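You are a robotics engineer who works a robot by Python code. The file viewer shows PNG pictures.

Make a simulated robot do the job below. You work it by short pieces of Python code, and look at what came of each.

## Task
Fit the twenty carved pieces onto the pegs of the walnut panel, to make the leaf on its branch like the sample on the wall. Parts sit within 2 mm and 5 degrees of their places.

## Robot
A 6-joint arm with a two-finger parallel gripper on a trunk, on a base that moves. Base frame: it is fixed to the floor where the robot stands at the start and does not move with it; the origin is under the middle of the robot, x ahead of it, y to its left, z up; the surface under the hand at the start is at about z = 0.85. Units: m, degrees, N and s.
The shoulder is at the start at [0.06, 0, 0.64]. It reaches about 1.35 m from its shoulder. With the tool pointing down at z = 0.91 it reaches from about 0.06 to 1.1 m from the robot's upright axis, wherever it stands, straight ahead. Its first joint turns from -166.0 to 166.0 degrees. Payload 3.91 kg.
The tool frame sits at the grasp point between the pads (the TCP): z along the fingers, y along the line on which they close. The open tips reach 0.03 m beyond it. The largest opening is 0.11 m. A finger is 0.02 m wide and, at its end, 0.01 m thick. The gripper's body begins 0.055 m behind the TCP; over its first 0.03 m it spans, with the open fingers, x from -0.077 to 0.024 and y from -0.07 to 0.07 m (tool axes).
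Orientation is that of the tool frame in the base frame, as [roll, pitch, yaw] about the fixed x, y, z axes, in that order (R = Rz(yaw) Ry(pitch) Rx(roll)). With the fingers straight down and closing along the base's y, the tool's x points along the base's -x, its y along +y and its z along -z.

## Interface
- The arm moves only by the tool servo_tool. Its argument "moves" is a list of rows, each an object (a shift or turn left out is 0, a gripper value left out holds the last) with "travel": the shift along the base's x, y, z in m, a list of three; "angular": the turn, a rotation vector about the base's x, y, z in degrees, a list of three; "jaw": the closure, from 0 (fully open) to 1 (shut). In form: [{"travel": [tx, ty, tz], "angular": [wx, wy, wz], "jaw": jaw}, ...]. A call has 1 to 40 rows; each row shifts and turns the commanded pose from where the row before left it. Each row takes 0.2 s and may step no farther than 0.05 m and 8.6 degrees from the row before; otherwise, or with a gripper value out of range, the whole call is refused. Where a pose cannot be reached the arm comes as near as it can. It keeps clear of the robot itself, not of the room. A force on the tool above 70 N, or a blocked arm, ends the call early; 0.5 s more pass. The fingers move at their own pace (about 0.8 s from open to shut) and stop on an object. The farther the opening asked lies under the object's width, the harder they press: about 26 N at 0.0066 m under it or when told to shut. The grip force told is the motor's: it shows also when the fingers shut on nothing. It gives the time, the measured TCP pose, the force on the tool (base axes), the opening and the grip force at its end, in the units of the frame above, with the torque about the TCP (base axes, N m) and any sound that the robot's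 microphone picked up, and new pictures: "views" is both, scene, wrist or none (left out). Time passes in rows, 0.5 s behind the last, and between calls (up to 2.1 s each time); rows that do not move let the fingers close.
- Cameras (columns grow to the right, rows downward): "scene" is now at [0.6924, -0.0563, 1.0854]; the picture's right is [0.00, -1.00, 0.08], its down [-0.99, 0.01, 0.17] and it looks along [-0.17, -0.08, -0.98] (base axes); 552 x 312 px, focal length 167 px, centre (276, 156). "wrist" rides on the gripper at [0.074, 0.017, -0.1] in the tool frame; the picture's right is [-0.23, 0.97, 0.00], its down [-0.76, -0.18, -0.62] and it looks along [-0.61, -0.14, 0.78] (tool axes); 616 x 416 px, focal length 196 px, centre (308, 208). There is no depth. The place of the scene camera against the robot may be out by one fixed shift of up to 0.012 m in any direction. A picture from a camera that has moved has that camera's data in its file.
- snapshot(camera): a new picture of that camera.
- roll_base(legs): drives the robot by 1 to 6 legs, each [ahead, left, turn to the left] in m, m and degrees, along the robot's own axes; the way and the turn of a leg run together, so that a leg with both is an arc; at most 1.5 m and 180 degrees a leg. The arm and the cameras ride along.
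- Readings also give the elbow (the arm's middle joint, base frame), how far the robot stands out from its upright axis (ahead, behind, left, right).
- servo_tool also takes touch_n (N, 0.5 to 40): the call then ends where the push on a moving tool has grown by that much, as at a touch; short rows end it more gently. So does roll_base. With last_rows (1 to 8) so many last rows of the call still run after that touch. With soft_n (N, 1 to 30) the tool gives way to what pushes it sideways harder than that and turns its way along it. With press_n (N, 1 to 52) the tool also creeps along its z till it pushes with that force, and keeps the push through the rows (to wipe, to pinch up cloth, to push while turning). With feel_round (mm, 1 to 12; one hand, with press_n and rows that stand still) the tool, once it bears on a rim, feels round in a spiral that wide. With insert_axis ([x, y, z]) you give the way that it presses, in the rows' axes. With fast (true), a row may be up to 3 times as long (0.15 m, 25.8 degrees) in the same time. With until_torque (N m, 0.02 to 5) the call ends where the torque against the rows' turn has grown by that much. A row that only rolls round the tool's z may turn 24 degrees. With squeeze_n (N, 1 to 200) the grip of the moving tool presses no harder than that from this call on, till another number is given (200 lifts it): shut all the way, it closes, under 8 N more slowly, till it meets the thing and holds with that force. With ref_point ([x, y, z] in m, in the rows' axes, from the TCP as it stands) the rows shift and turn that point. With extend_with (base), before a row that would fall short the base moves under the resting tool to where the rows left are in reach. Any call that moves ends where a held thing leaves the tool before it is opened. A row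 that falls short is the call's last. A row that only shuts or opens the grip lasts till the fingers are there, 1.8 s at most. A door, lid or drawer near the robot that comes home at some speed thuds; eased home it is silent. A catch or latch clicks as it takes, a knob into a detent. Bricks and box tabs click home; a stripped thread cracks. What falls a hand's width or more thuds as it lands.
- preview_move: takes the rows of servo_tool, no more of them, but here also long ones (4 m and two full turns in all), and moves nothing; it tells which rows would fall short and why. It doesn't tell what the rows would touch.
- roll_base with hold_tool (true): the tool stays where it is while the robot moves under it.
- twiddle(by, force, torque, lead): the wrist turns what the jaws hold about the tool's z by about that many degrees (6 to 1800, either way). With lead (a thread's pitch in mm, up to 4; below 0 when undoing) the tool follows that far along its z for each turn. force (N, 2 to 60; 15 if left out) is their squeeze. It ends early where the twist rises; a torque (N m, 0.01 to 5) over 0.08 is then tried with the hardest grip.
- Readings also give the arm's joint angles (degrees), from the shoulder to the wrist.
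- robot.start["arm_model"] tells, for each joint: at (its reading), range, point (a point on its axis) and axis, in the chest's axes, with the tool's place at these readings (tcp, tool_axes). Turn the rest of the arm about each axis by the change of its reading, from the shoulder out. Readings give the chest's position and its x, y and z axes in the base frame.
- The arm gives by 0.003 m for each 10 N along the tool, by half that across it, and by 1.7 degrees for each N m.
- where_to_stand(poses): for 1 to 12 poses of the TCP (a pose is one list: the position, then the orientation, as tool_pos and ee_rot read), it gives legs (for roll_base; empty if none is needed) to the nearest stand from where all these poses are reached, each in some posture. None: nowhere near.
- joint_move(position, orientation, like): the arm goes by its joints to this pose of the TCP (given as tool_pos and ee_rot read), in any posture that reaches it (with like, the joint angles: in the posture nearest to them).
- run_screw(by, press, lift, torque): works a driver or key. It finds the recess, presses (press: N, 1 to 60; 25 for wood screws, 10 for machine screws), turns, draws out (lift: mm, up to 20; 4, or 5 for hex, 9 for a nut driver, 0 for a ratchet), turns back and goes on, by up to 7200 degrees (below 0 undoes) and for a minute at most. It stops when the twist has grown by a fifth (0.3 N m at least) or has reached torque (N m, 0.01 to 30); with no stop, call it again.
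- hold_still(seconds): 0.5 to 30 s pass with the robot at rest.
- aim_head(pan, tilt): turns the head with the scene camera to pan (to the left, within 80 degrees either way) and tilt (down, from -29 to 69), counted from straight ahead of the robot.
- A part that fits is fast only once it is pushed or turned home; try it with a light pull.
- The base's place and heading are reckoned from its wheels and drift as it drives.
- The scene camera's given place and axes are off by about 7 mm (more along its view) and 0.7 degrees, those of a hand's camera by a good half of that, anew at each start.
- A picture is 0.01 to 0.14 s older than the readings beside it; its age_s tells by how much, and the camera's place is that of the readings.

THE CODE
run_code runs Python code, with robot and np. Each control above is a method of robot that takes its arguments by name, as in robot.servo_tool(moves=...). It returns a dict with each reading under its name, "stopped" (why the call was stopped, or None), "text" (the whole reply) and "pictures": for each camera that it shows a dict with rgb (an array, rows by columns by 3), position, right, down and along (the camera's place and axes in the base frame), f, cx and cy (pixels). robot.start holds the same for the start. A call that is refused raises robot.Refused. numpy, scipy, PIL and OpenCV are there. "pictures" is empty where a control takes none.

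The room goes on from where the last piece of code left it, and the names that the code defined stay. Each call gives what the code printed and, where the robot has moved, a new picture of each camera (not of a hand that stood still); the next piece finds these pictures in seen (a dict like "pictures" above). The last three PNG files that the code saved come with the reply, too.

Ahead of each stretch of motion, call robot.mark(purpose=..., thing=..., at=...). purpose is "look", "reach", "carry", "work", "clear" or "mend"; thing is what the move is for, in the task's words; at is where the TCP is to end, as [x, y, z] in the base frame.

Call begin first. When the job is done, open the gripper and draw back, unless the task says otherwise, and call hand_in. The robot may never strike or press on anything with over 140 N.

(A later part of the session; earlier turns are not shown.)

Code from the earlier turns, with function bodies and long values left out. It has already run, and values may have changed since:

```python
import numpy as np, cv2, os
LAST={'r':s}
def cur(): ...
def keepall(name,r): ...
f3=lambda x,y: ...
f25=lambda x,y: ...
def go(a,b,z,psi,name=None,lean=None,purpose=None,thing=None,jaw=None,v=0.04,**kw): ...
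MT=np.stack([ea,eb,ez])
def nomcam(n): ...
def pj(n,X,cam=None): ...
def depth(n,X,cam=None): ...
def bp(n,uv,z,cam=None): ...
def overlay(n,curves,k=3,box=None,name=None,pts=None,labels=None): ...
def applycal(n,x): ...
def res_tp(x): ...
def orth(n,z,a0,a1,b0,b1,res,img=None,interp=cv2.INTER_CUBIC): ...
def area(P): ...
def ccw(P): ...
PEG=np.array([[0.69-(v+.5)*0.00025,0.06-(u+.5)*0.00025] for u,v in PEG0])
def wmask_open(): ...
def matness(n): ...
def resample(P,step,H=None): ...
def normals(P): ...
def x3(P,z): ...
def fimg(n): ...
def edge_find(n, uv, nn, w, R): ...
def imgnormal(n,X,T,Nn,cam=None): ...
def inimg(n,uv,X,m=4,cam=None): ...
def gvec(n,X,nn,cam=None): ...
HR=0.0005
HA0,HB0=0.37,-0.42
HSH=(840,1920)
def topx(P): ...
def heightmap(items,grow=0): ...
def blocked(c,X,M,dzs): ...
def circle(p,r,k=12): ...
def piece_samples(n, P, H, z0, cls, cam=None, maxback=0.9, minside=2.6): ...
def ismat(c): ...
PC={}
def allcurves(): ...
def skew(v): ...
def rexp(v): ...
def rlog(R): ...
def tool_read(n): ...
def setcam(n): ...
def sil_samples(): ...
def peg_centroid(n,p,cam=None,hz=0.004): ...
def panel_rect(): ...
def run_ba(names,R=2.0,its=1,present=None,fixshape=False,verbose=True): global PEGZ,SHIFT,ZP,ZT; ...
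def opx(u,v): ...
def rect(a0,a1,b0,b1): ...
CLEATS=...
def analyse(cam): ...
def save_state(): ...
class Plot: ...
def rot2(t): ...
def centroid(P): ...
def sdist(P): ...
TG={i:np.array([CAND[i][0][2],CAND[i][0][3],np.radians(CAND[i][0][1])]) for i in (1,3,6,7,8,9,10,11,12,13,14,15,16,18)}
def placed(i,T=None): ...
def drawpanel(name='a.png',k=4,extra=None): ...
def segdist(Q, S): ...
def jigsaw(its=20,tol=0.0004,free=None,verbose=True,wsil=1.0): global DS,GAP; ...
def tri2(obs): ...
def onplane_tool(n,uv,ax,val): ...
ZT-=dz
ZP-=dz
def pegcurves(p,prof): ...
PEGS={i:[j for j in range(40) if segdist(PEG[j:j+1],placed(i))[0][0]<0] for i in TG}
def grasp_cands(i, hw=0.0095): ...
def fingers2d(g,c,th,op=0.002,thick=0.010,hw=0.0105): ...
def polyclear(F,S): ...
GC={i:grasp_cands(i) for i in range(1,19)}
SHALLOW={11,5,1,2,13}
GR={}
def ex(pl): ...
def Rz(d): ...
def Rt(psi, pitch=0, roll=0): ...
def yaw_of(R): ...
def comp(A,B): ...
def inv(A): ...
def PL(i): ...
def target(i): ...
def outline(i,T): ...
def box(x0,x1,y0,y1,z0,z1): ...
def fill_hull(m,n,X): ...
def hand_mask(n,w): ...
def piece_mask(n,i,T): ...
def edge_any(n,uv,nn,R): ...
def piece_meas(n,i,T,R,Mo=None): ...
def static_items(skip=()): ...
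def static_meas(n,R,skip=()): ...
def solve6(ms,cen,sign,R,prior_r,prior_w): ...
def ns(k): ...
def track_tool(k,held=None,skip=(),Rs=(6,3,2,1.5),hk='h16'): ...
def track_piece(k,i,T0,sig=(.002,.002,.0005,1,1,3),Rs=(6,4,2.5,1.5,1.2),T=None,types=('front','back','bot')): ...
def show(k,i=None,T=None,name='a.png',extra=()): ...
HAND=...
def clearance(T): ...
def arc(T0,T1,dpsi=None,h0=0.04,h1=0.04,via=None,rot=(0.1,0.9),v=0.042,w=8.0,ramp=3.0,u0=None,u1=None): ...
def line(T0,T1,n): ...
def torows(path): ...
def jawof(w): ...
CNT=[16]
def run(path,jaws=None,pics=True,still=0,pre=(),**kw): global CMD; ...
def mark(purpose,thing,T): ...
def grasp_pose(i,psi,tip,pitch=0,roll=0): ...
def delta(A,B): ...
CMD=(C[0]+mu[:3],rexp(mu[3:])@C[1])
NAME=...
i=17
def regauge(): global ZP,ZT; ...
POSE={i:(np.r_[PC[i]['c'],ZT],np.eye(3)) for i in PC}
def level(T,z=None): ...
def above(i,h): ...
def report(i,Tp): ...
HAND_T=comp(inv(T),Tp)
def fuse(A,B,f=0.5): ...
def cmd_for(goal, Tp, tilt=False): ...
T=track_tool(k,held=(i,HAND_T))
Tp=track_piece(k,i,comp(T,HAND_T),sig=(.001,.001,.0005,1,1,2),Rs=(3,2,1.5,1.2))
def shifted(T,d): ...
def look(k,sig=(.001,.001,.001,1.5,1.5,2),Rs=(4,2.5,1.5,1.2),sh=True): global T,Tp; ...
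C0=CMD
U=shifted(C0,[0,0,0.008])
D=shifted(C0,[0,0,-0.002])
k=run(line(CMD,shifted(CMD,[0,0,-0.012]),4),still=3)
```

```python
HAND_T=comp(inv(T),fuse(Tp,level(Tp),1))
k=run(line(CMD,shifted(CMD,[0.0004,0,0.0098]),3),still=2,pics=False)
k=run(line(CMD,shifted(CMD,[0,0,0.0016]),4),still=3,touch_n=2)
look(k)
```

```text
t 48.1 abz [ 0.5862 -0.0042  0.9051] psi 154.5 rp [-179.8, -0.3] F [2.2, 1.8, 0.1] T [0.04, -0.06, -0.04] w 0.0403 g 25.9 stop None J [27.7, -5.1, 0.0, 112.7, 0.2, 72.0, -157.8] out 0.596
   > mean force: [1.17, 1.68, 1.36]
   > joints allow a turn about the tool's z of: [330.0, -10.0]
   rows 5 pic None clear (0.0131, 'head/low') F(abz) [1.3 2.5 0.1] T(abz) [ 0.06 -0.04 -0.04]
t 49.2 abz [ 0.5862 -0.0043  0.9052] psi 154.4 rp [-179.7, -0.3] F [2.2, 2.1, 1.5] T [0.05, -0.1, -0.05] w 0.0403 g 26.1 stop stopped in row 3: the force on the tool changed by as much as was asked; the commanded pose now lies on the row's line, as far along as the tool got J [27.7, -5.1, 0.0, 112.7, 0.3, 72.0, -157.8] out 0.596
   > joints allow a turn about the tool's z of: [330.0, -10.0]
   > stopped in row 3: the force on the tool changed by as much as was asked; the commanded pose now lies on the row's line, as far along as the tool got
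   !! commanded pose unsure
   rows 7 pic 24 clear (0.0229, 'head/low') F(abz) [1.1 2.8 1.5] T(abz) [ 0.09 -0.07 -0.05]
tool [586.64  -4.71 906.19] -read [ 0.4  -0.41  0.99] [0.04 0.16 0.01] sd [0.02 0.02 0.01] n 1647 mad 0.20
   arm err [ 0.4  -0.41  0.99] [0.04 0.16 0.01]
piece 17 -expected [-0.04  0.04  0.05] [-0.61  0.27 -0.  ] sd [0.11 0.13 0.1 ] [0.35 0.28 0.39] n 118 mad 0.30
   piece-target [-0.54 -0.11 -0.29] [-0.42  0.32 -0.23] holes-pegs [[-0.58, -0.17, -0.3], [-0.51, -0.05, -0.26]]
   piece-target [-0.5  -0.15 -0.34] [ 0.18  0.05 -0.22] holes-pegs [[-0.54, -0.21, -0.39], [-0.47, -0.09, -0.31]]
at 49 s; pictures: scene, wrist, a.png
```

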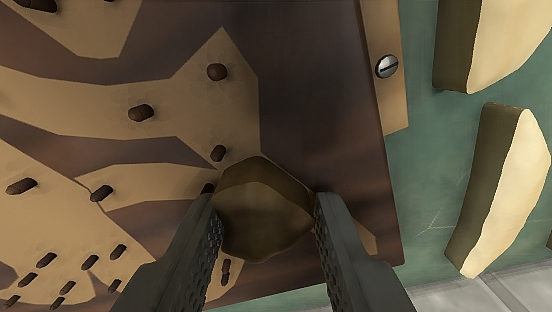

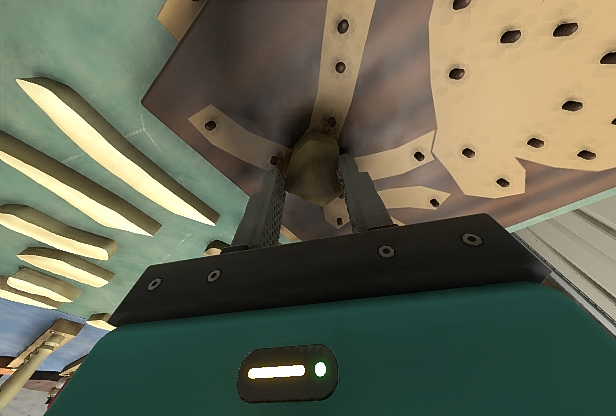

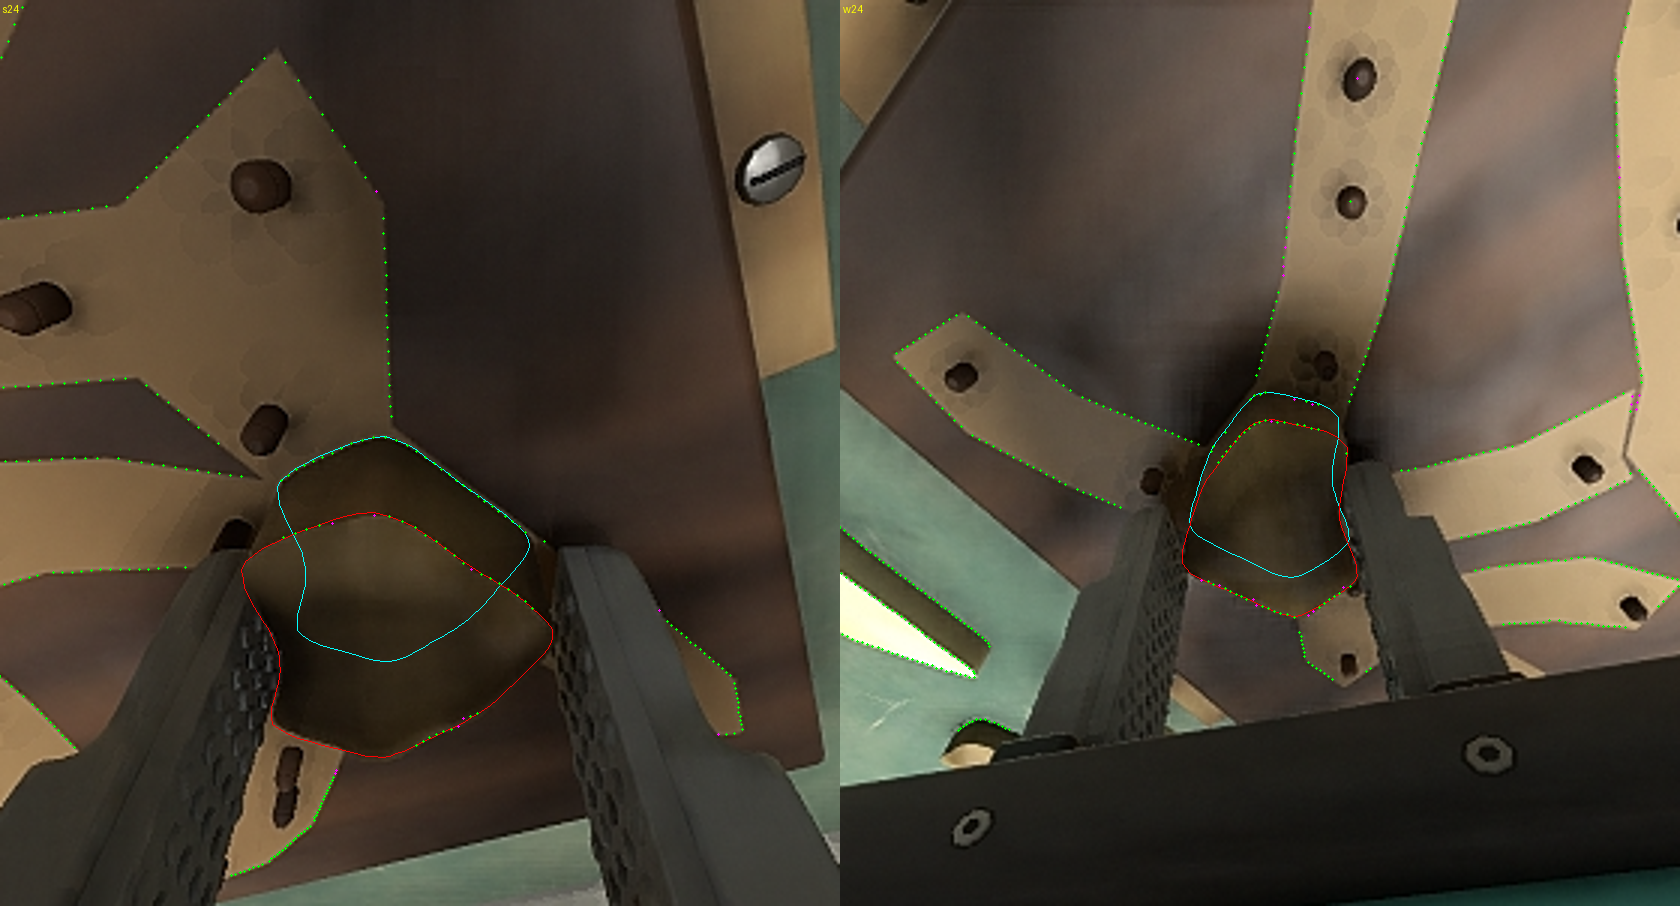

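```python
CMD=(np.array([C0[0][0]+0.0004,C0[0][1],0.9061]),C0[1])
k=run(line(CMD,shifted(CMD,[0,0,0.0025]),2),still=3)
look(k,sh=False)
```

```text
t 50.3 abz [ 0.5855 -0.0037  0.909 ] psi 154.5 rp [-179.9, -0.1] F [0.2, 0.9, 0.1] T [0.0, -0.01, 0.03] w 0.0403 g 25.8 stop None J [27.6, -5.1, 0.0, 112.5, 0.1, 72.3, -157.7] out 0.596
   > mean force: [0.89, 0.96, -1.17]
   > joints allow a turn about the tool's z of: [330.0, -10.0]
   rows 5 pic 25 clear (0.0229, 'head/low') F(abz) [-0.2  0.9  0.1] T(abz) [ 0.   -0.01  0.03]
tool [586.78  -4.57 908.01] -read [ 1.24 -0.82 -0.99] [ 0.01  0.01 -0.03] sd [0.02 0.02 0.01] n 1689 mad 0.19
   arm err [ 0.68 -0.07 -0.59] [-0.02  0.03 -0.33]
piece 17 -expected [-0.06  0.18 -0.03] [-0.21  0.29  0.04] sd [0.1  0.13 0.09] [0.36 0.26 0.39] n 123 mad 0.28
   piece-target [-0.48  0.09  1.46] [-0.16  0.45 -0.12] holes-pegs [[-0.5, 0.06, 1.37], [-0.47, 0.13, 1.57]]
   piece-target [-0.42 -0.09  1.49] [ 0.06  0.16 -0.16] holes-pegs [[-0.45, -0.13, 1.43], [-0.41, -0.05, 1.54]]
at 50 s; pictures: scene, wrist
```

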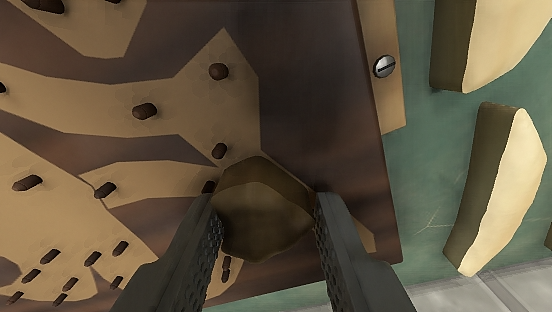

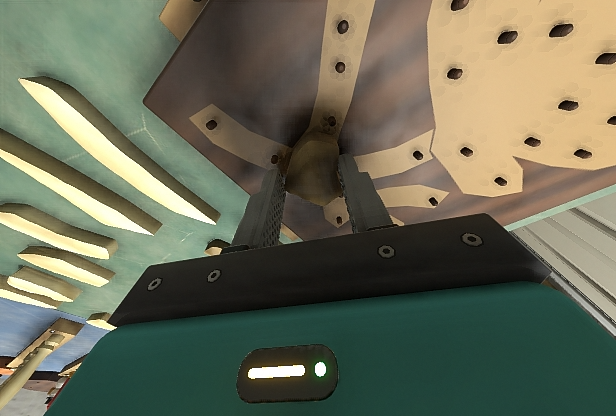

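```python
k=run(line(CMD,shifted(CMD,[0,0,-0.0055]),3),still=2)
look(k,sh=False); NEUTRAL=T[0][2]; HELD=i; SEAT={i:Tp}
def allcands(i,before,shallow=False):
    for g in GC[i]: g['sc']=min(g['marg'],0.006)*1000-0.35*g['wedge']-0.12*np.linalg.norm(g['c'])*1000-0.05*g['w']*1000
    L=[]
    for g in sorted(GC[i],key=lambda g:-g['sc'])[:150]:
        F=fingers2d(g,TG[i][:2],TG[i][2],op=0.003,thick=0.009); nb=[j for j in before if np.linalg.norm(TG[j][:2]-TG[i][:2])<0.11]
        g['clr']=min([polyclear(f,placed(j)) for f in F for j in nb]+[0.05])
        pg=[j for j in range(40) if j not in PEGS[i] and not any(j in PEGS[b] for b in before)]
        g['pclr']=min(segdist(PEG[pg],ccw(f))[0].min() for f in F)-0.0025
        L.append(g)
    return L
GC={i:grasp_cands(i) for i in range(1,19)}
ORDER=[17,15,12,16,14,8,11,3,6,10,4,9,18,7,5,1,2,13]
for kk,j in enumerate(ORDER):
    if j==17: continue
    L=allcands(j,ORDER[:kk])
    if j not in SHALLOW: L=[g for g in L if g['clr']>0.0012] or L
    g=max(L,key=lambda g:g['sc']+(1.5*(g['pclr']>0.001) if j not in SHALLOW and PC[j]['H'].mean()<0.015 else 0)); GR[j]=g
    F=fingers2d(g,PC[j]['c'],0,op=0,thick=0.009); g['clr0']=min(polyclear(f,S) for f in F for S in [PC[q]['P'] for q in PC if q not in(j,17) and np.linalg.norm(PC[q]['c']-PC[j]['c'])<0.12]+[ccw(CLEATS[4])])
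    print(j,'H%.0f ang %.1f w %.1f marg %.1f wedge %.1f off %.1f clr %.1f peg %.1f clr0 %.1f'%(PC[j]['H'].mean()*1e3,g['ang'],g['w']*1e3,g['marg']*1e3,g['wedge'],np.linalg.norm(g['c'])*1e3,g['clr']*1e3,g['pclr']*1e3,g['clr0']*1e3),'pegs x',(g['pegx']*1e3).round(0),'a %.3f'%(PC[j]['c']+g['c'])[0])
drawpanel(extra=ex)
```

```text
t 51.4 abz [ 0.587  -0.0035  0.9055] psi 154.5 rp [-179.9, -0.2] F [-0.9, 0.3, 6.7] T [0.02, -0.02, -0.02] w 0.0403 g 25.1 stop None J [27.6, -5.0, 0.0, 112.7, 0.1, 72.0, -157.7] out 0.596
   > mean force: [-0.5, -0.59, 6.04]
   > joints allow a turn about the tool's z of: [330.0, -10.0]
   rows 5 pic 26 clear (0.0199, 'head/low') F(abz) [-0.9 -0.1  6.7] T(abz) [ 0.03 -0.01 -0.02]
tool [586.78  -4.61 906.13] -read [-0.21 -1.08  0.63] [ 0.04  0.02 -0.05] sd [0.01 0.02 0.01] n 1642 mad 0.19
   arm err [ 0.68 -0.11  3.03] [-0.03 -0.04 -0.35]
piece 17 -expected [-0.03 -0.01  0.06] [-0.66  0.21 -0.02] sd [0.11 0.13 0.1 ] [0.36 0.29 0.39] n 121 mad 0.37
   piece-target [-0.41 -0.15 -0.33] [-0.62  0.29 -0.2 ] holes-pegs [[-0.44, -0.2, -0.3], [-0.38, -0.09, -0.32]]
   piece-target [-0.38 -0.14 -0.39] [ 0.04  0.09 -0.18] holes-pegs [[-0.41, -0.19, -0.42], [-0.36, -0.09, -0.36]]
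15 H16 ang 15.5 w 32.1 marg 5.7 wedge 0.0 off 2.3 clr 5.5 peg -5.2 clr0 16.5 pegs x [-17.  13.] a 0.443
12 H12 ang 3.0 w 20.1 marg 6.0 wedge 0.1 off 4.5 clr 21.9 peg 7.3 clr0 6.5 pegs x [-31.  22.] a 0.547
16 H14 ang 15.5 w 22.0 marg 7.3 wedge 0.0 off 14.3 clr 1.2 peg 26.4 clr0 50.1 pegs x [-8. 40.] a 0.420
14 H15 ang 1.0 w 21.9 marg 7.6 wedge 0.0 off 0.9 clr 20.9 peg 37.2 clr0 23.3 pegs x [-23.  22.] a 0.437
8 H12 ang 0.0 w 21.4 marg 8.7 wedge 0.0 off 2.1 clr 21.3 peg 12.0 clr0 24.5 pegs x [-23.  22.] a 0.535
11 H14 ang 57.0 w 26.9 marg 7.4 wedge 0.0 off 2.3 clr -10.4 peg 71.4 clr0 41.1 pegs x [-26.  26.] a 0.534
3 H12 ang 4.5 w 36.1 marg 5.8 wedge 0.0 off 12.2 clr 1.3 peg -1.6 clr0 23.7 pegs x [-36.  10.] a 0.675
6 H14 ang 173.5 w 23.5 marg 9.0 wedge 0.0 off 4.7 clr 1.5 peg -2.8 clr0 29.2 pegs x [-31.  11.] a 0.669
10 H14 ang 3.5 w 33.2 marg 5.5 wedge 0.0 off 3.3 clr 16.0 peg 1.0 clr0 11.2 pegs x [-23.  16.] a 0.544
4 H14 ang 10.0 w 26.7 marg 6.6 wedge 0.0 off 4.0 clr 33.5 peg 1.1 clr0 23.9 pegs x [-13.  25.] a 0.685
9 H14 ang 171.5 w 24.7 marg 7.8 wedge 0.0 off 6.6 clr 15.0 peg 1.2 clr0 24.3 pegs x [-5. 24.] a 0.501
18 H12 ang 4.5 w 42.5 marg 6.1 wedge 0.0 off 4.4 clr 14.8 peg 4.7 clr0 56.8 pegs x [-19.  15.] a 0.437
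7 H12 ang 172.5 w 33.3 marg 6.0 wedge 0.0 off 13.3 clr 7.5 peg 14.6 clr0 16.0 pegs x [-6. 32.] a 0.581
5 H16 ang 177.0 w 27.7 marg 5.3 wedge 0.0 off 15.2 clr -11.3 peg 5.6 clr0 29.5 pegs x [-25.  16.] a 0.671
1 H16 ang 177.5 w 24.7 marg 7.3 wedge 0.0 off 0.9 clr -11.0 peg 28.6 clr0 16.8 pegs x [-14.  18.] a 0.705
2 H16 ang 177.0 w 30.3 marg 6.6 wedge 0.0 off 1.4 clr -11.2 peg 1.0 clr0 14.8 pegs x [-20.  22.] a 0.675
13 H16 ang 0.0 w 32.4 marg 6.4 wedge 0.0 off 3.5 clr -11.0 peg 146.8 clr0 5.6 pegs x [-19.  18.] a 0.532
at 51 s; pictures: scene, wrist, a.png
```

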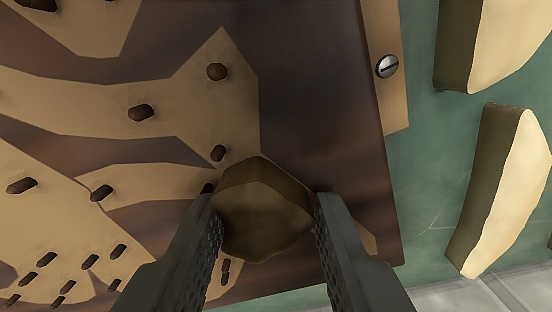

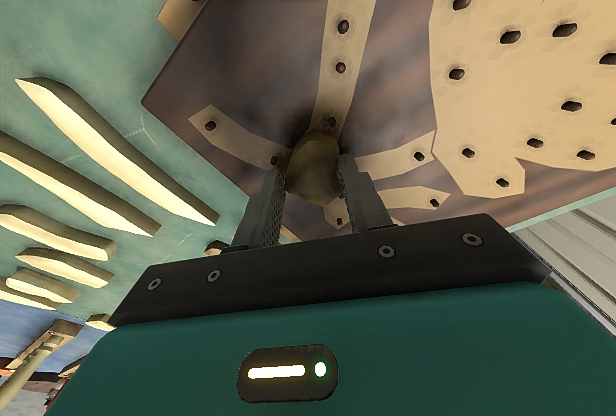

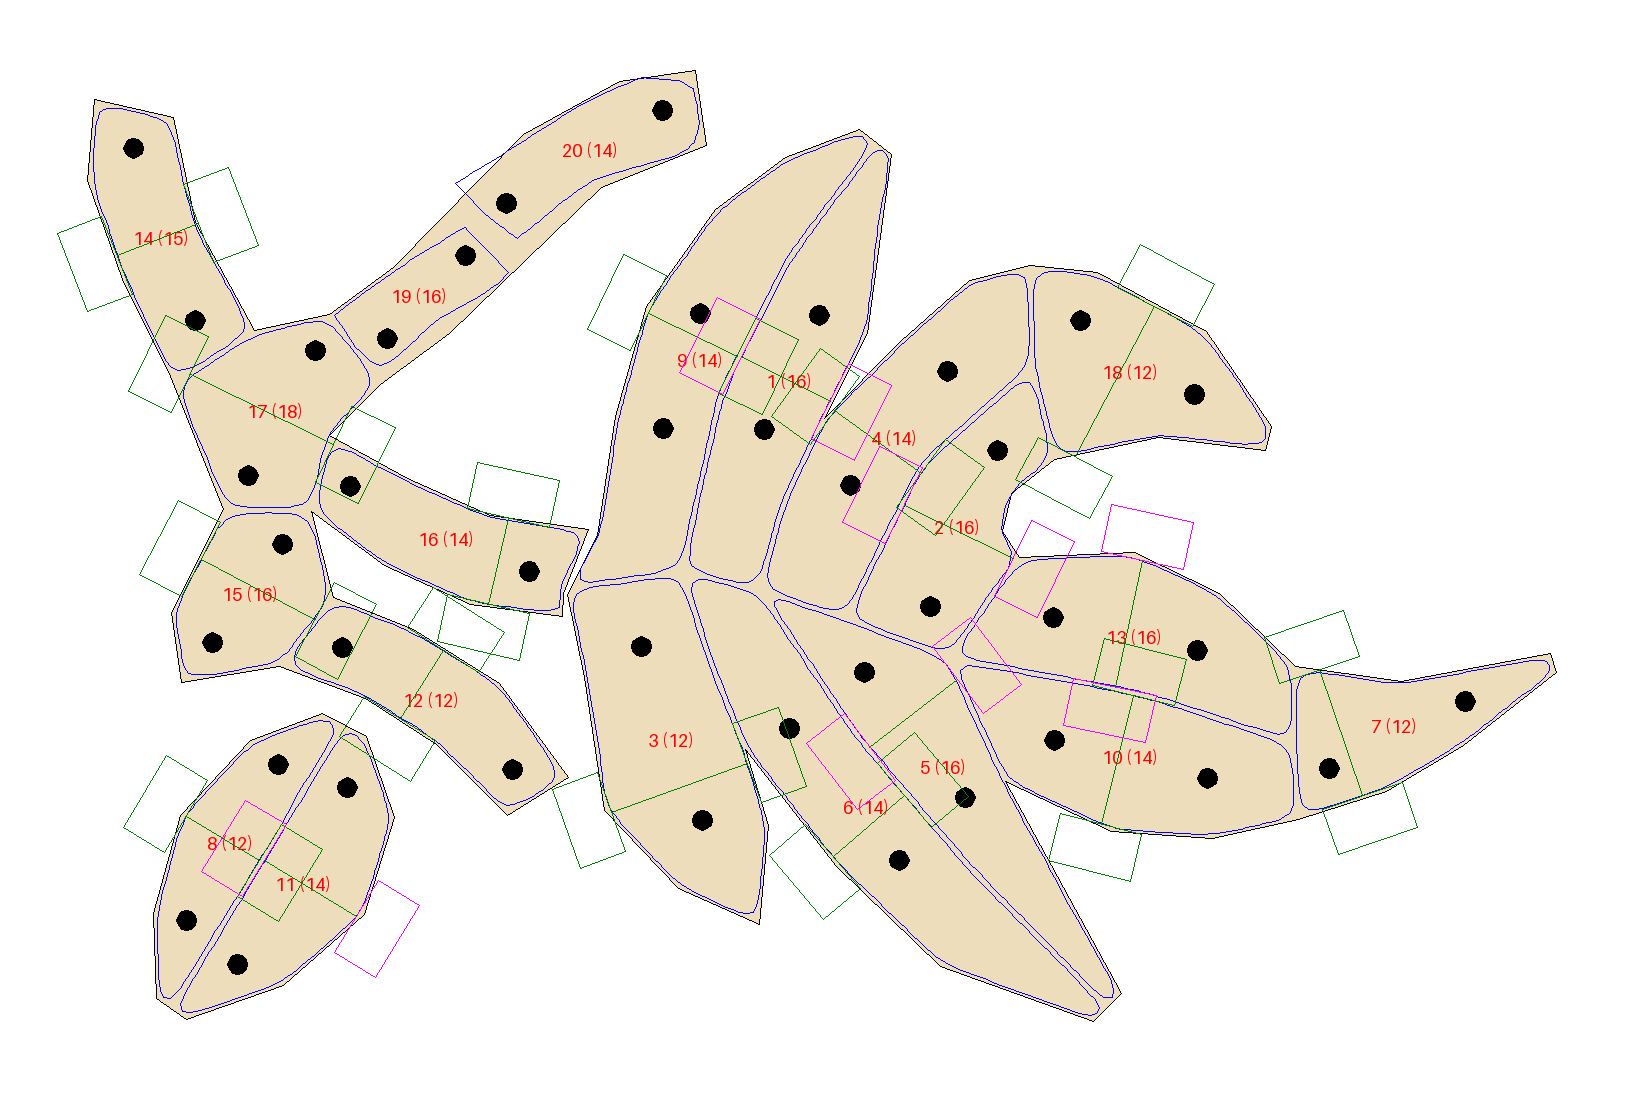

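```python
HAND['wrist']=np.vstack([x3(circle(np.zeros(2),.063,16),z) for z in(-.16,-.28)])
HAND['cam']=box(.05,.097,-.012,.042,-.13,-.08)
TIP={j:0.0055 for j in range(1,21)}; TIP.update({15:0.0098,3:0.0088,6:0.0092,11:0.0105,5:0.0125,1:0.0125,2:0.0125,13:0.0125})
OPT={}
for j in ORDER[1:]:
    OPT[j]=[]; g=GR[j]; th_=np.degrees(TG[j][2])
    for ps in g['ang']+np.array([-360,-180,0,180]):
        for pitch in (0,3,-3,6,-6,9,-9,12,-12,15,-15,18,-18):
            G=grasp_pose(j,ps,TIP[j],pitch); Hh=comp(target(j),comp(inv(POSE[j]),G))
            if abs(np.degrees(np.arctan2(G[0][1],G[0][0]))-ps)>168: break
            cl=min(clearance(shifted(X,[0,0,d])) for X in(G,Hh) for d in(0.008,0.03,0.06))
            if cl[0]<0.006: continue
            for pp in ps+th_+np.array([-720,-360,0]):
                if abs(np.degrees(np.arctan2(Hh[0][1],Hh[0][0]))-pp)<=168: OPT[j].append((round(ps,1),round(pp,1),pitch,G[0][:2],Hh[0][:2],cl))
            break
    print(j,[(o[0].item(),o[1].item(),o[2],o[5]) for o in OPT[j]])
PRE=[(15,12),(15,16),(12,16),(12,11),(12,8),(8,11),(9,1),(4,1),(4,2),(6,5),(10,5),(10,13),(3,6),(18,2),(2,13),(7,13),(5,2),(5,13),(16,3),(16,9),(12,3)]
def mv(p,ps,q,qs): return max(np.linalg.norm(p-q)/0.042+5,abs(ps-qs)/8+3)+abs(ps-qs)/40
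def total(seq,start=(np.array([0.587,0.]),154.5)):
    st=[(0,start[0],start[1],[])]
    for j in seq:
        st=[min(((c+mv(p,ps,o[3],o[0])+mv(o[3],o[0],o[4],o[1])+abs(o[2])*(1.0 if j in SHALLOW else 0.3),o[4],o[1],h+[o]) for c,p,ps,h in st),key=lambda t:t[0]) for o in OPT[j]]
    return min(st,key=lambda t:t[0])
def okseq(seq): ix={j:k for k,j in enumerate(seq)}; return all(ix[a]<ix[b] for a,b in PRE if a in ix and b in ix)
import random
random.seed(1); seq=[15,12,16,14,8,11,3,6,10,4,9,18,7,5,1,2,13]; cur_=total(seq)[0]; best=(cur_,seq); print(cur_)
for it in range(9000):
    s2=list(seq); x=s2.pop(random.randrange(len(s2))); s2.insert(random.randrange(len(s2)+1),x)
    if not okseq(s2): continue
    c=total(s2)[0]
    if c<cur_ or random.random()<np.exp((cur_-c)/(4*(1-it/9000)+0.1)): seq,cur_=s2,c
    if c<best[0]: best=(c,s2)
print(best[0]); PLAN={j:o for j,o in zip(best[1],total(best[1])[3])}
for j,o in PLAN.items(): print(j,o[:3],o[5])
```

```text
15 [(15.5, -27.8, 0, (0.0147, 'head/low')), (195.5, 152.2, 0, (0.0147, 'head/low'))]
12 [(3.0, 57.8, 0, (0.0103, 'head/low'))]
16 [(15.5, 77.3, 0, (0.0103, 'head/low')), (195.5, -102.7, 0, (0.0103, 'head/low'))]
14 []
8 [(0.0, 149.0, 0, (0.0103, 'head/low')), (180.0, -31.0, 0, (0.0103, 'head/low'))]
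11 [(-123.0, -31.2, 0, (0.0153, 'head/low')), (57.0, 148.8, 0, (0.0153, 'head/low'))]
3 [(4.5, -160.1, 9, (0.0115, 'head/back')), (184.5, 19.9, 0, (0.0137, 'head/low'))]
6 []
10 [(3.5, 75.9, 0, (0.0103, 'head/low')), (183.5, -104.1, 0, (0.0103, 'head/low'))]
4 [(10.0, -35.8, 12, (0.0071, 'head/back'))]
9 [(-8.5, -25.9, 0, (0.0103, 'head/low')), (171.5, 154.1, 0, (0.0103, 'head/low'))]
18 [(4.5, 62.0, 0, (0.0103, 'head/low')), (184.5, -118.0, 0, (0.0103, 'head/low'))]
7 [(-7.5, 108.9, 0, (0.008, 'body/blade+candle')), (172.5, -71.1, 0, (0.008, 'body/blade+candle'))]
5 [(-3.0, -142.5, 6, (0.0083, 'head/back')), (177.0, 37.5, 0, (0.0173, 'head/low'))]
1 []
2 [(177.0, -25.9, 0, (0.0168, 'cam/back'))]
13 [(0.0, -102.2, 0, (0.0173, 'head/low'))]
Traceback (most recent call last):
  File "code39", line 27, in <module>
    random.seed(1); seq=[15,12,16,14,8,11,3,6,10,4,9,18,7,5,1,2,13]; cur_=total(seq)[0]; best=(cur_,seq); print(cur_)
                                                                          ~~~~~^^^^^
  File "code39", line 23, in total
    st=[min(((c+mv(p,ps,o[3],o[0])+mv(o[3],o[0],o[4],o[1])+abs(o[2])*(1.0 if j in SHALLOW else 0.3),o[4],o[1],h+[o]) for c,p,ps,h in st),key=lambda t:t[0]) for o in OPT[j]]
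        ~~~^^^^^^^^^^^^^^^^^^^^^^^^^^^^^^^^^^^^^^^^^^^^^^^^^^^^^^^^^^^^^^^^^^^^^^^^^^^^^^^^^^^^^^^^^^^^^^^^^^^^^^^^^^^^^^^^^^^^^^^^^^^^^^^^^^^^^^^^^^^^^^^^
ValueError: min() iterable argument is empty
at 51 s; pictures: none, as the robot has not moved
```

```python
def dbox(x0,x1,y0,y1,z0,z1,st=0.012):
    g=np.meshgrid(*[np.linspace(u,v,int(np.ceil((v-u)/st))+1) for u,v in((x0,x1),(y0,y1),(z0,z1))],indexing='ij'); return np.stack([q.ravel() for q in g],1)
hb=dbox(0.0,0.113,-.034,.034,-.03,.038); c30,s30=np.cos(np.pi/6),0.5
hb=np.stack([-0.086+hb[:,0]*s30-hb[:,2]*c30,hb[:,1],-0.130+hb[:,0]*c30+hb[:,2]*s30],1); hb[:,0]=np.maximum(hb[:,0],-0.109)
HAND={'head':hb,'body':np.vstack([dbox(-.024,.024,-.058,.058,-.085,-.055),dbox(-.035,.035,-.062,.062,-.15,-.085)]),'cam':dbox(.05,.097,-.012,.042,-.13,-.08),'wrist':np.vstack([x3(circle(np.zeros(2),.063,24),z) for z in(-.16,-.2,-.24,-.28)])}
OBST={'blade':(0.36,0.555,0.03,0.975),'candle':(0.505,0.567,0.012,0.955),'spindle':(0.61,0.556,0.014,1.04)}
def clearance(T):
    best=(1,'')
    for k_,X in HAND.items():
        W=X@T[1].T+T[0]; a,b,z=W.T
        d={'back':0.7865+0.008*b-a,'side':b+0.423,'sample':np.maximum.reduce([0.742-a,0.977-z,b-0.08,-0.332-b]),'low':z-np.where((b<0.06)&(b>-0.345)&(a<0.69),0.890,0.871)}
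        for nm,(oa,ob,orad,oz) in OBST.items(): d[nm]=np.maximum(np.hypot(np.maximum(abs(a-oa)-orad,0),np.maximum(ob-b,0)),z-oz)
        for nm,v in d.items():
            if v.min()<best[0]: best=(round(float(v.min()),4),k_+'/'+nm)
    return best
OPT={}
for j in ORDER[1:]:
    OPT[j]=[]; g=GR[j]; th_=np.degrees(TG[j][2])
    for ps in g['ang']+np.array([-360,-180,0,180]):
        for pitch in (0,3,-3,6,-6,9,-9,12,-12,15,-15,18,-18):
            G=grasp_pose(j,ps,TIP[j],pitch); Hh=comp(target(j),comp(inv(POSE[j]),G))
            if abs(np.degrees(np.arctan2(G[0][1],G[0][0]))-ps)>168: break
            cl=min(clearance(shifted(X,[0,0,d])) for X in(G,Hh) for d in(0.0,0.03,0.06))
            if cl[0]<0.005: continue
            for pp in ps+th_+np.array([-720,-360,0]):
                if abs(np.degrees(np.arctan2(Hh[0][1],Hh[0][0]))-pp)<=168: OPT[j].append((round(ps,1),round(pp,1),pitch,G[0][:2],Hh[0][:2],cl))
            break
    print(j,[(o[0].item(),o[1].item(),o[2],o[5]) for o in OPT[j]])
random.seed(1); seq=[15,12,16,14,8,11,3,6,10,4,9,18,7,5,1,2,13]; cur_=total(seq)[0]; best=(cur_,seq); print(cur_)
for it in range(20000):
    s2=list(seq); x=s2.pop(random.randrange(len(s2))); s2.insert(random.randrange(len(s2)+1),x)
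    if not okseq(s2): continue
    c=total(s2)[0]
    if c<cur_ or random.random()<np.exp((cur_-c)/(4*(1-it/20000)+0.1)): seq,cur_=s2,c
    if c<best[0]: best=(c,s2)
print(best[0]); PLAN={j:o for j,o in zip(best[1],total(best[1])[3])}
for j,o in PLAN.items(): print(j,o[0],o[1],o[2],o[5])
```

```text
15 [(15.5, -27.8, 0, (0.031, 'head/low')), (195.5, 152.2, 0, (0.031, 'head/low'))]
12 [(3.0, 57.8, 0, (0.0267, 'head/low'))]
16 [(15.5, 77.3, 0, (0.0267, 'head/low')), (195.5, -102.7, 0, (0.0267, 'head/low'))]
14 [(1.0, -158.8, 0, (0.0063, 'cam/sample')), (181.0, 21.2, 6, (0.0113, 'head/sample'))]
8 [(0.0, 149.0, 0, (0.0267, 'head/low')), (180.0, -31.0, 0, (0.0267, 'head/low'))]
11 [(-123.0, -31.2, 0, (0.0317, 'head/low')), (57.0, 148.8, 0, (0.0317, 'head/low'))]
3 [(4.5, -160.1, 3, (0.0095, 'head/back')), (184.5, 19.9, 0, (0.0138, 'cam/back'))]
6 [(-6.5, 40.3, 18, (0.0113, 'head/sample')), (173.5, -139.7, -12, (0.0051, 'cam/sample'))]
10 [(3.5, 75.9, 0, (0.0267, 'head/low')), (183.5, -104.1, 0, (0.0267, 'head/low'))]
4 [(10.0, -35.8, 9, (0.0117, 'head/back'))]
9 [(-8.5, -25.9, 0, (0.0228, 'head/sample')), (171.5, 154.1, 0, (0.0267, 'head/low'))]
18 [(4.5, 62.0, 0, (0.0267, 'head/low')), (184.5, -118.0, 0, (0.0267, 'head/low'))]
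7 [(-7.5, 108.9, 0, (0.0194, 'wrist/spindle')), (172.5, -71.1, 0, (0.0194, 'wrist/spindle'))]
5 [(-3.0, -142.5, 0, (0.0069, 'head/back')), (177.0, 37.5, 0, (0.0199, 'cam/back'))]
1 [(-2.5, 153.4, 15, (0.0115, 'head/back')), (177.5, -26.6, -9, (0.0062, 'cam/back'))]
2 [(177.0, -25.9, 0, (0.0168, 'cam/back'))]
13 [(0.0, -102.2, 0, (0.0337, 'head/low'))]
667.0642020934105
647.5490227730314
14 181.0 21.2 6 (0.0113, 'head/sample')
4 10.0 -35.8 9 (0.0117, 'head/back')
7 -7.5 108.9 0 (0.0194, 'wrist/spindle')
15 15.5 -27.8 0 (0.031, 'head/low')
12 3.0 57.8 0 (0.0267, 'head/low')
16 15.5 77.3 0 (0.0267, 'head/low')
8 0.0 149.0 0 (0.0267, 'head/low')
3 184.5 19.9 0 (0.0138, 'cam/back')
18 4.5 62.0 0 (0.0267, 'head/low')
6 -6.5 40.3 18 (0.0113, 'head/sample')
10 3.5 75.9 0 (0.0267, 'head/low')
11 57.0 148.8 0 (0.0317, 'head/low')
9 171.5 154.1 0 (0.0267, 'head/low')
5 177.0 37.5 0 (0.0199, 'cam/back')
1 -2.5 153.4 15 (0.0115, 'head/back')
2 177.0 -25.9 0 (0.0168, 'cam/back')
13 0.0 -102.2 0 (0.0337, 'head/low')
at 51 s; pictures: none, as the robot has not moved
```

```python
lib=r'''
def clearance(T):
    best=(1,'')
    for k_,X in HAND.items():
        W=X@T[1].T+T[0]; a,b,z=W.T
        d={'back':0.7865+0.008*b-a,'side':b+0.423,'sample':np.maximum.reduce([0.742-a,0.99-z,b-0.05,-0.332-b]),'board':np.maximum.reduce([0.7675+0.008*b-a,0.98-z,b-0.076,-0.332-b]),'low':z-np.where((b<0.06)&(b>-0.345)&(a<0.69),0.890,0.871)}
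        for nm,(oa,ob,orad,oz) in OBST.items(): d[nm]=np.maximum(np.hypot(np.maximum(abs(a-oa)-orad,0),np.maximum(ob-b,0)),z-oz)
        for nm,v in d.items():
            if v.min()<best[0]: best=(round(float(v.min()),4),k_+'/'+nm)
    return best
def sweep(path,ws,held=None,skip=(),grow=2):
    # least height of fingertips (and held piece) over what lies below, with a side margin of grow*0.5 mm
    it=static_items(skip); gone=[j for i in POSE if POSE[i][0][2]>ZP-0.005 for j in PEGS[i]]+(PEGS[held[0]] if held else [])
    items=[(P,z+(0.0015 if k_ in POSE else 0)) for k_,(P,z) in it.items()]+[(circle(p,0.0025),ZP+0.0078) for j,p in enumerate(PEG) if j not in gone]
    M=np.maximum(heightmap(items,grow),ZT); out={'finger':(1,),'piece':(1,)}
    for s_,(A,B) in enumerate(zip(path[:-1],path[1:])):
        w=ws[min(s_,len(ws)-1)]/2
        F=np.vstack([dbox(-.01,.01,w,w+.0095,.03,.03,.002),dbox(-.01,.01,-w-.0095,-w,.03,.03,.002),dbox(-.01,.01,w+.015,w+.015,0,0,.002),dbox(-.01,.01,-w-.015,-w-.015,0,0,.002)])
        for T_ in line(A,B,8):
            S={'finger':F@T_[1].T+T_[0]}
            if held: Q=comp(T_,held[1]); S['piece']=x3(PL(held[0]),0)@Q[1].T+Q[0]
            for nm,W in S.items():
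                h=(W[:,2]-M[np.clip(np.round((W[:,0]-HA0)/HR).astype(int),0,HSH[0]-1),np.clip(np.round((W[:,1]-HB0)/HR).astype(int),0,HSH[1]-1)])
                if nm=='piece' and s_==0 and h.min()>-0.001: continue
                if h.min()<out[nm][0]: out[nm]=(round(float(h.min()),4),s_)
    return out
PSI=[154.5]; LOG=[]
def drift(f=0.35):
    global CMD
    e=T[0]-CMD[0]; r=rlog(T[1]@CMD[1].T); LOG.append(np.r_[e*1000,np.degrees(r)]); CMD=(CMD[0]+f*e,rexp(f*r)@CMD[1])
def let_go_rows():
    # ease off the push, then open a little
    global CMD,HELD
    if HELD is None: return [],LAST['r']['grip_width']
    POSE[HELD]=SEAT[HELD]; HELD=None; w=LAST['r']['grip_width']+0.005
    N=(np.r_[CMD[0][:2],max(CMD[0][2],T[0][2]+0.0003)],CMD[1]); rows=torows([CMD,N])+[{'jaw':jawof(w)}]; CMD=N
    return rows,w
def pick(j,psi,pitch=0,roll=0,close=True,op=0.009,tip=None,h0=0.045,h1=0.05,via=None,dry=False,**kw):
    global i,G,T,Tp,HAND_T,HELD,CMD,k
    sv=(CMD,HELD,dict(POSE)); prev=HELD
    pre,w0=let_go_rows(); G=grasp_pose(j,psi,TIP[j] if tip is None else tip,pitch,roll); w1=GR[j]['w']+op
    path=arc(CMD,G,dpsi=psi-PSI[0],h0=h0,h1=h1,via=via,**kw); sw=sweep(path,[w0]*3+[w1]); print('sweep',sw,'rows',len(path)-1,min(clearance(X) for X in path))
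    pv=robot.preview_move(moves=torows(path))['text']
    if dry or sw['finger'][0]<0 or 'every row' not in pv:
        CMD,HELD=sv[:2]; POSE.clear(); POSE.update(sv[2]); print(pv)
        if dry: return path
        raise Exception('path not free')
    i=j; rows=torows(path); rows[3]['jaw']=jawof(w1)
    if prev is not None:
        mark('clear',NAME[prev],path[2]); robot.servo_tool(moves=[dict({'travel':[0,0,0]},**x) for x in pre])
    mark('reach',NAME[j],G); PSI[0]=psi
    if close: k=run(path,{3:jawof(w1)},still=0,post=[{},{'jaw':1.0},{}])
    else: k=run(path,{3:jawof(w1)},still=1)
    if close: gripped(k)
    else: T=track_tool(k); print('   arm err',*delta(T,G)); show(k,i,POSE[i])
def gripped(k):
    global T,Tp,HAND_T,HELD
    T=track_tool(k,held=(i,comp(inv(G),POSE[i]))); print('   arm err',*delta(T,CMD),'width',LAST['r']['grip_width'],round(GR[i]['w'],4)); drift()
    T1=track_piece(k,i,POSE[i],sig=(.002,.002,.001,2,2,3),Rs=(8,5,3,2,1.5,1.2))
    Tp=track_piece(k,i,POSE[i],sig=(.002,.002,.0001,.2,.2,3),T=T1,Rs=(1.5,1.2)); HAND_T=comp(inv(T),Tp); HELD=i; show(k,i,Tp)
    print('   tips over its bottom',((T[0]+T[1]@[0,0,.03]-Tp[0])[2]*1000).round(2))
def run(path,jaws=None,pics=True,still=0,pre=(),post=(),**kw):
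    global CMD
    rows=torows(path)
    for j,v in (jaws or {}).items(): rows[j]['jaw']=v
    rows=list(pre)+rows+[dict(x) for x in post]+[{} for _ in range(still)]
    for x in rows: x.setdefault('travel',[0,0,0])
    cl=min(clearance(T_) for T_ in path)
    if cl[0]<0.003: raise Exception('clearance %s'%(cl,))
    r=robot.servo_tool(moves=rows,views='both' if pics else 'none',**kw); LAST['r']=r; CMD=path[-1]; k=None
    if r['stopped']:
        print('   !!',r['stopped']); p=MT@np.array(r['tool_pos']); D=[X for A,B in zip(path[:-1],path[1:]) for X in line(A,B,40)]
        CMD=min(D,key=lambda X:np.linalg.norm(X[0]-p))
    if pics: CNT[0]+=1; k=str(CNT[0]); keepall(k,r)
    F=r.get('mean force',r['contact_force']); ex_=[l for l in r['text'].split('\n') if l.split(':')[0] not in ('clock','tool_pos','ee_rot','contact_force','wrist_torque','grip_width','grasp_force','joint angles','elbow','robot x, y, heading','stands out','chest position','chest axes','head pan, tilt','mean force',"joints allow a turn about the tool's z of")]
    print('== t',r['clock'],'rows',len(rows),'pic',k,cl,'F',(MT@np.array(F)).round(1),'M',(MT@np.array(r['wrist_torque'])).round(2),'w',r['grip_width'],r['grasp_force'],'J6',r['joint angles'][-1],'out %.3f'%(r['stands out'][0]+r['robot x, y, heading'][0]-r['tool_pos'][0]),'yaw',r['ee_rot'][2],ex_)
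    return k
def carry(psi,h=0.012,h0=0.055,h1=0.045,via=None,dry=False,**kw):
    global k,T,Tp,CMD
    P0=POSE.pop(i,None); H=comp(above(i,h),inv(HAND_T)); w=LAST['r']['grip_width']
    path=arc(CMD,H,dpsi=psi-PSI[0],h0=h0,h1=h1,via=via,**kw); sw=sweep(path,[w],held=(i,HAND_T),grow=1); print('sweep',sw,'rows',len(path)-1,min(clearance(X) for X in path))
    pv=robot.preview_move(moves=torows(path))['text']
    if dry or min(sw['finger'][0],sw['piece'][0])<0 or 'every row' not in pv:
        print(pv)
        if dry: return path
        raise Exception('path not free')
    mark('carry',NAME[i],comp(above(i,0),inv(HAND_T))); PSI[0]=psi
    k=run(path,still=1); look(k,sig=(.001,.001,.0005,1,1,2)); drift()
def seat(push=0.003,f=0.5,mid=0.009,**kw):
    global k,Tp,HAND_T
    Q=fuse(comp(T,HAND_T),Tp,f); HAND_T=comp(inv(T),Q); h=Q[0][2]-ZP
    A=cmd_for(above(i,min(h-0.002,max(mid,h-0.005))),Q); B=cmd_for(above(i,-0.0003-push),Q)
    n=int(np.ceil((A[0][2]-B[0][2])/0.003)); print('sweep',sweep(line(comp(above(i,h),inv(HAND_T)),comp(above(i,0),inv(HAND_T)),2),[LAST['r']['grip_width']],held=(i,HAND_T),grow=0)['finger'])
    mark('work',NAME[i],comp(above(i,0),inv(HAND_T)))
    k=run(line(CMD,A,2)+line(A,B,n)[1:],still=2,touch_n=12,**kw); look(k)
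    Q=level(fuse(comp(T,HAND_T),Tp,0.6)); SEAT[i]=(np.r_[Q[0][:2],ZP-0.0003],Q[1])
'''
open('lib4.py','w').write(lib); exec(lib)
Q=level(Tp); SEAT[17]=(np.r_[Q[0][:2],ZP-0.0003],Q[1]); HELD=17
CMD=(CMD[0]+[0.0006,0,0],Rz(-0.2)@CMD[1])
pick(15,GR[15]['ang']+180)
```

```text
sweep {'finger': (0.0004, 0), 'piece': (1,)} rows 16 (0.0294, 'head/low')
== t 57.4 rows 19 pic 27 (0.0294, 'head/low') F [-0.2  0.2  0.3] M [-0.01  0.   -0.01] w 0.0313 26.1 J6 -149.6 out 0.096 yaw -8.9 []
tool [443.15 425.28 889.97] -read [ 1.19 -0.31  0.47] [ 0.    0.   -0.02] sd [0.03 0.03 0.02] n 1149 mad 0.27
   arm err [-0.01 -0.06  0.32] [ 0.13 -0.07 -0.02] width 0.0313 0.0321
piece 15 -expected [-0.41  0.58  0.04] [-0.1  -0.39 -0.37] sd [0.09 0.1  0.08] [0.37 0.26 0.36] n 142 mad 0.28
piece 15 -expected [-0.5   0.61  0.  ] [ 0.01 -0.05 -0.37] sd [0.07 0.07 0.06] [0.18 0.16 0.35] n 143 mad 0.29
   tips over its bottom 10.12
at 57 s; pictures: scene, wrist, a.png
```

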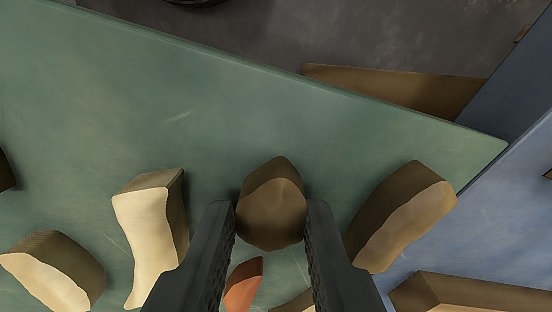

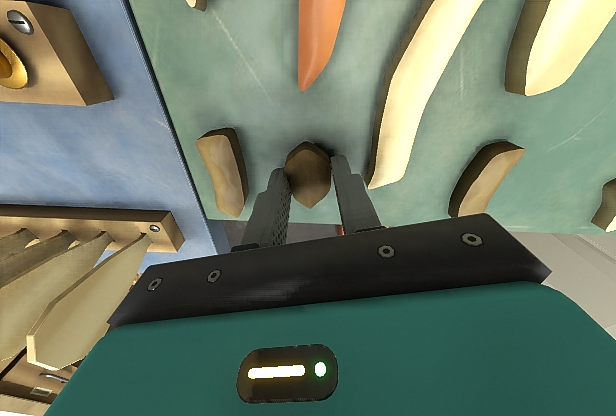

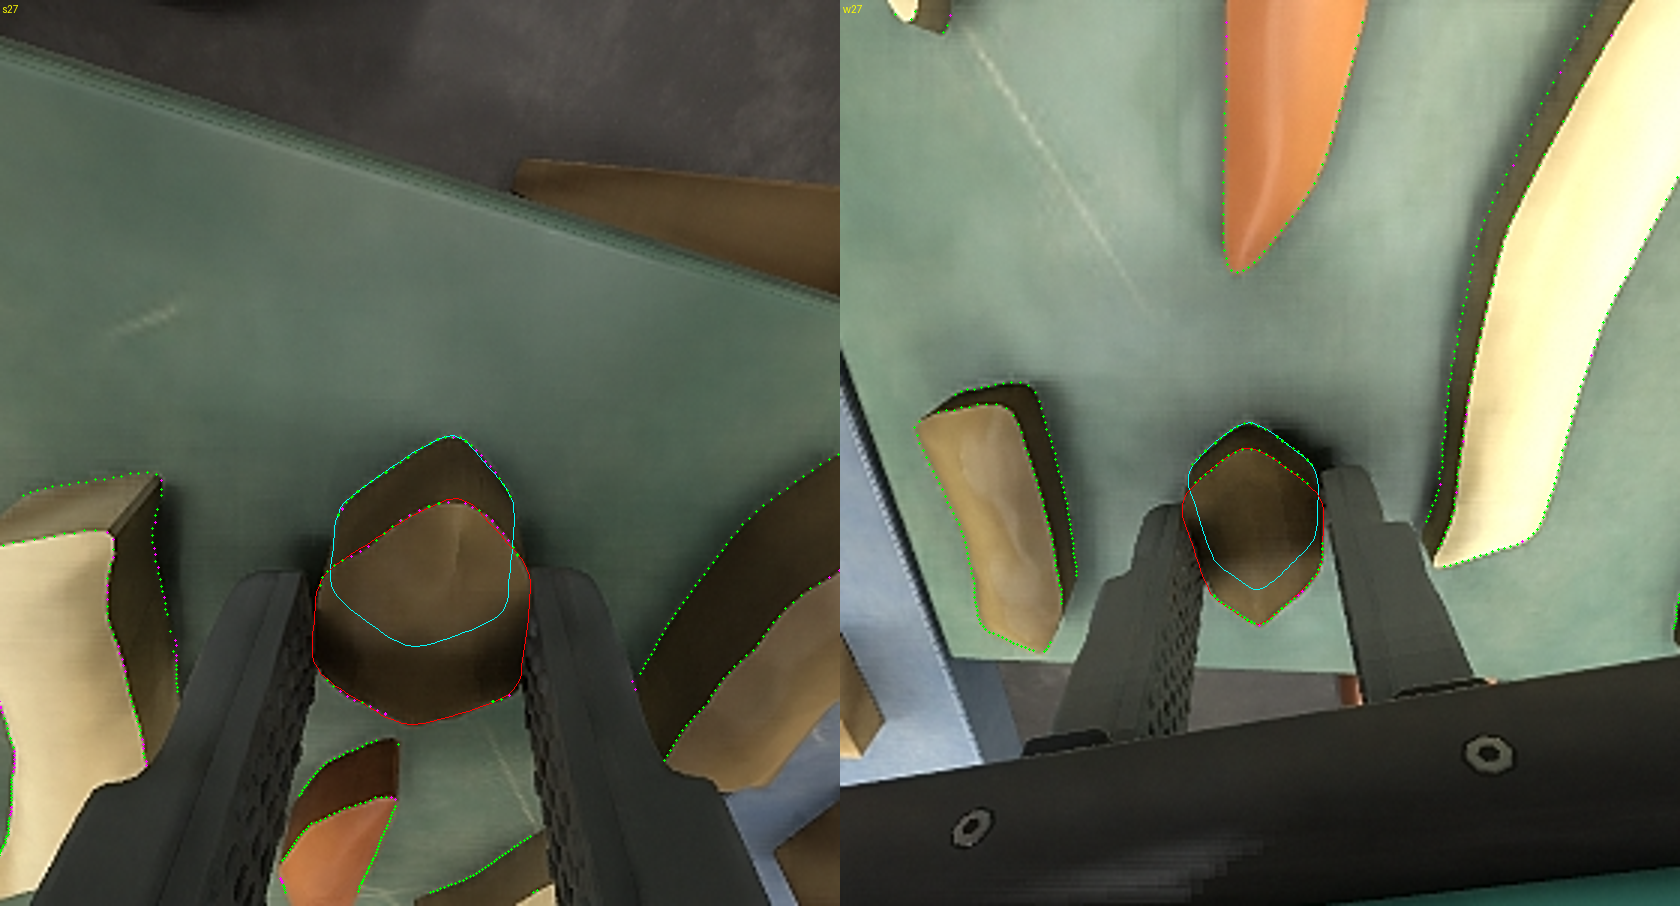

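```python
def hov(j):
    hs=[PC[q]['H'].max() for q in POSE if q!=j and POSE[q][0][2]>ZP-0.005 and segdist(placed(j),placed(q))[0].min()<0.004]
    return max([0.0095]+hs)+0.003
print(hov(15)); carry(152.2,h=hov(15))
```

```text
0.021325454064308372
sweep {'finger': (0.0099, 0), 'piece': (-0.0002, 15)} rows 16 (0.0318, 'head/low')
every row is in reach
Traceback (most recent call last):
  File "code42", line 5, in <module>
    print(hov(15)); carry(152.2,h=hov(15))
                    ~~~~~^^^^^^^^^^^^^^^^^
Exception: path not free
at 57 s; pictures: scene, wrist
```

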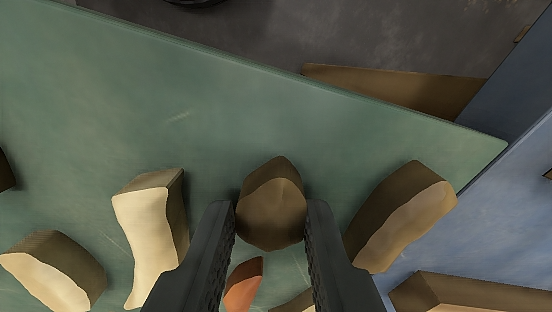

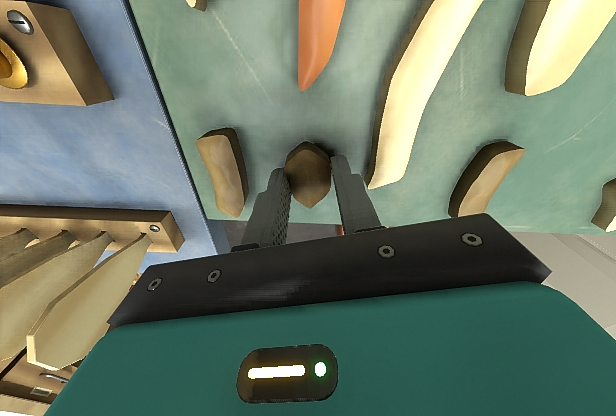

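```python
def hov(j):
    hs=[PC[q]['H'].max() for q in POSE if q!=j and POSE[q][0][2]>ZP-0.005 and segdist(placed(j),placed(q))[0].min()<0.004]
    return max([0.0085]+hs)+0.004
carry(152.2,h=hov(15))
```

```text
sweep {'finger': (0.0099, 0), 'piece': (0.0008, 15)} rows 16 (0.0318, 'head/low')
== t 61.6 rows 17 pic 28 (0.0318, 'head/low') F [-0.5 -0.1  0.1] M [ 0.03 -0.03  0.01] w 0.0313 26.0 J6 -156.3 out 0.059 yaw -51.6 []
tool [542.49  -4.75 929.3 ] -read [-0.58 -0.73  0.5 ] [ 0.05  0.13 -0.04] sd [0.02 0.02 0.01] n 2399 mad 0.18
   arm err [-0.05  0.58 -1.25] [ 0.02 -0.13  0.22]
piece 15 -expected [-0.02 -0.04  0.05] [-0.37  0.01  0.19] sd [0.09 0.1  0.09] [0.46 0.33 0.55] n 125 mad 0.34
   piece-target [2.000e-02 5.500e-01 2.112e+01] [-0.35 -0.13  0.42] holes-pegs [[0.08, 0.64, 21.19], [-0.05, 0.46, 21.03]]
   piece-target [ 0.04  0.59 21.07] [ 0.02 -0.13  0.22] holes-pegs [[0.07, 0.64, 21.1], [-0.0, 0.54, 21.05]]
at 62 s; pictures: scene, wrist, a.png
```

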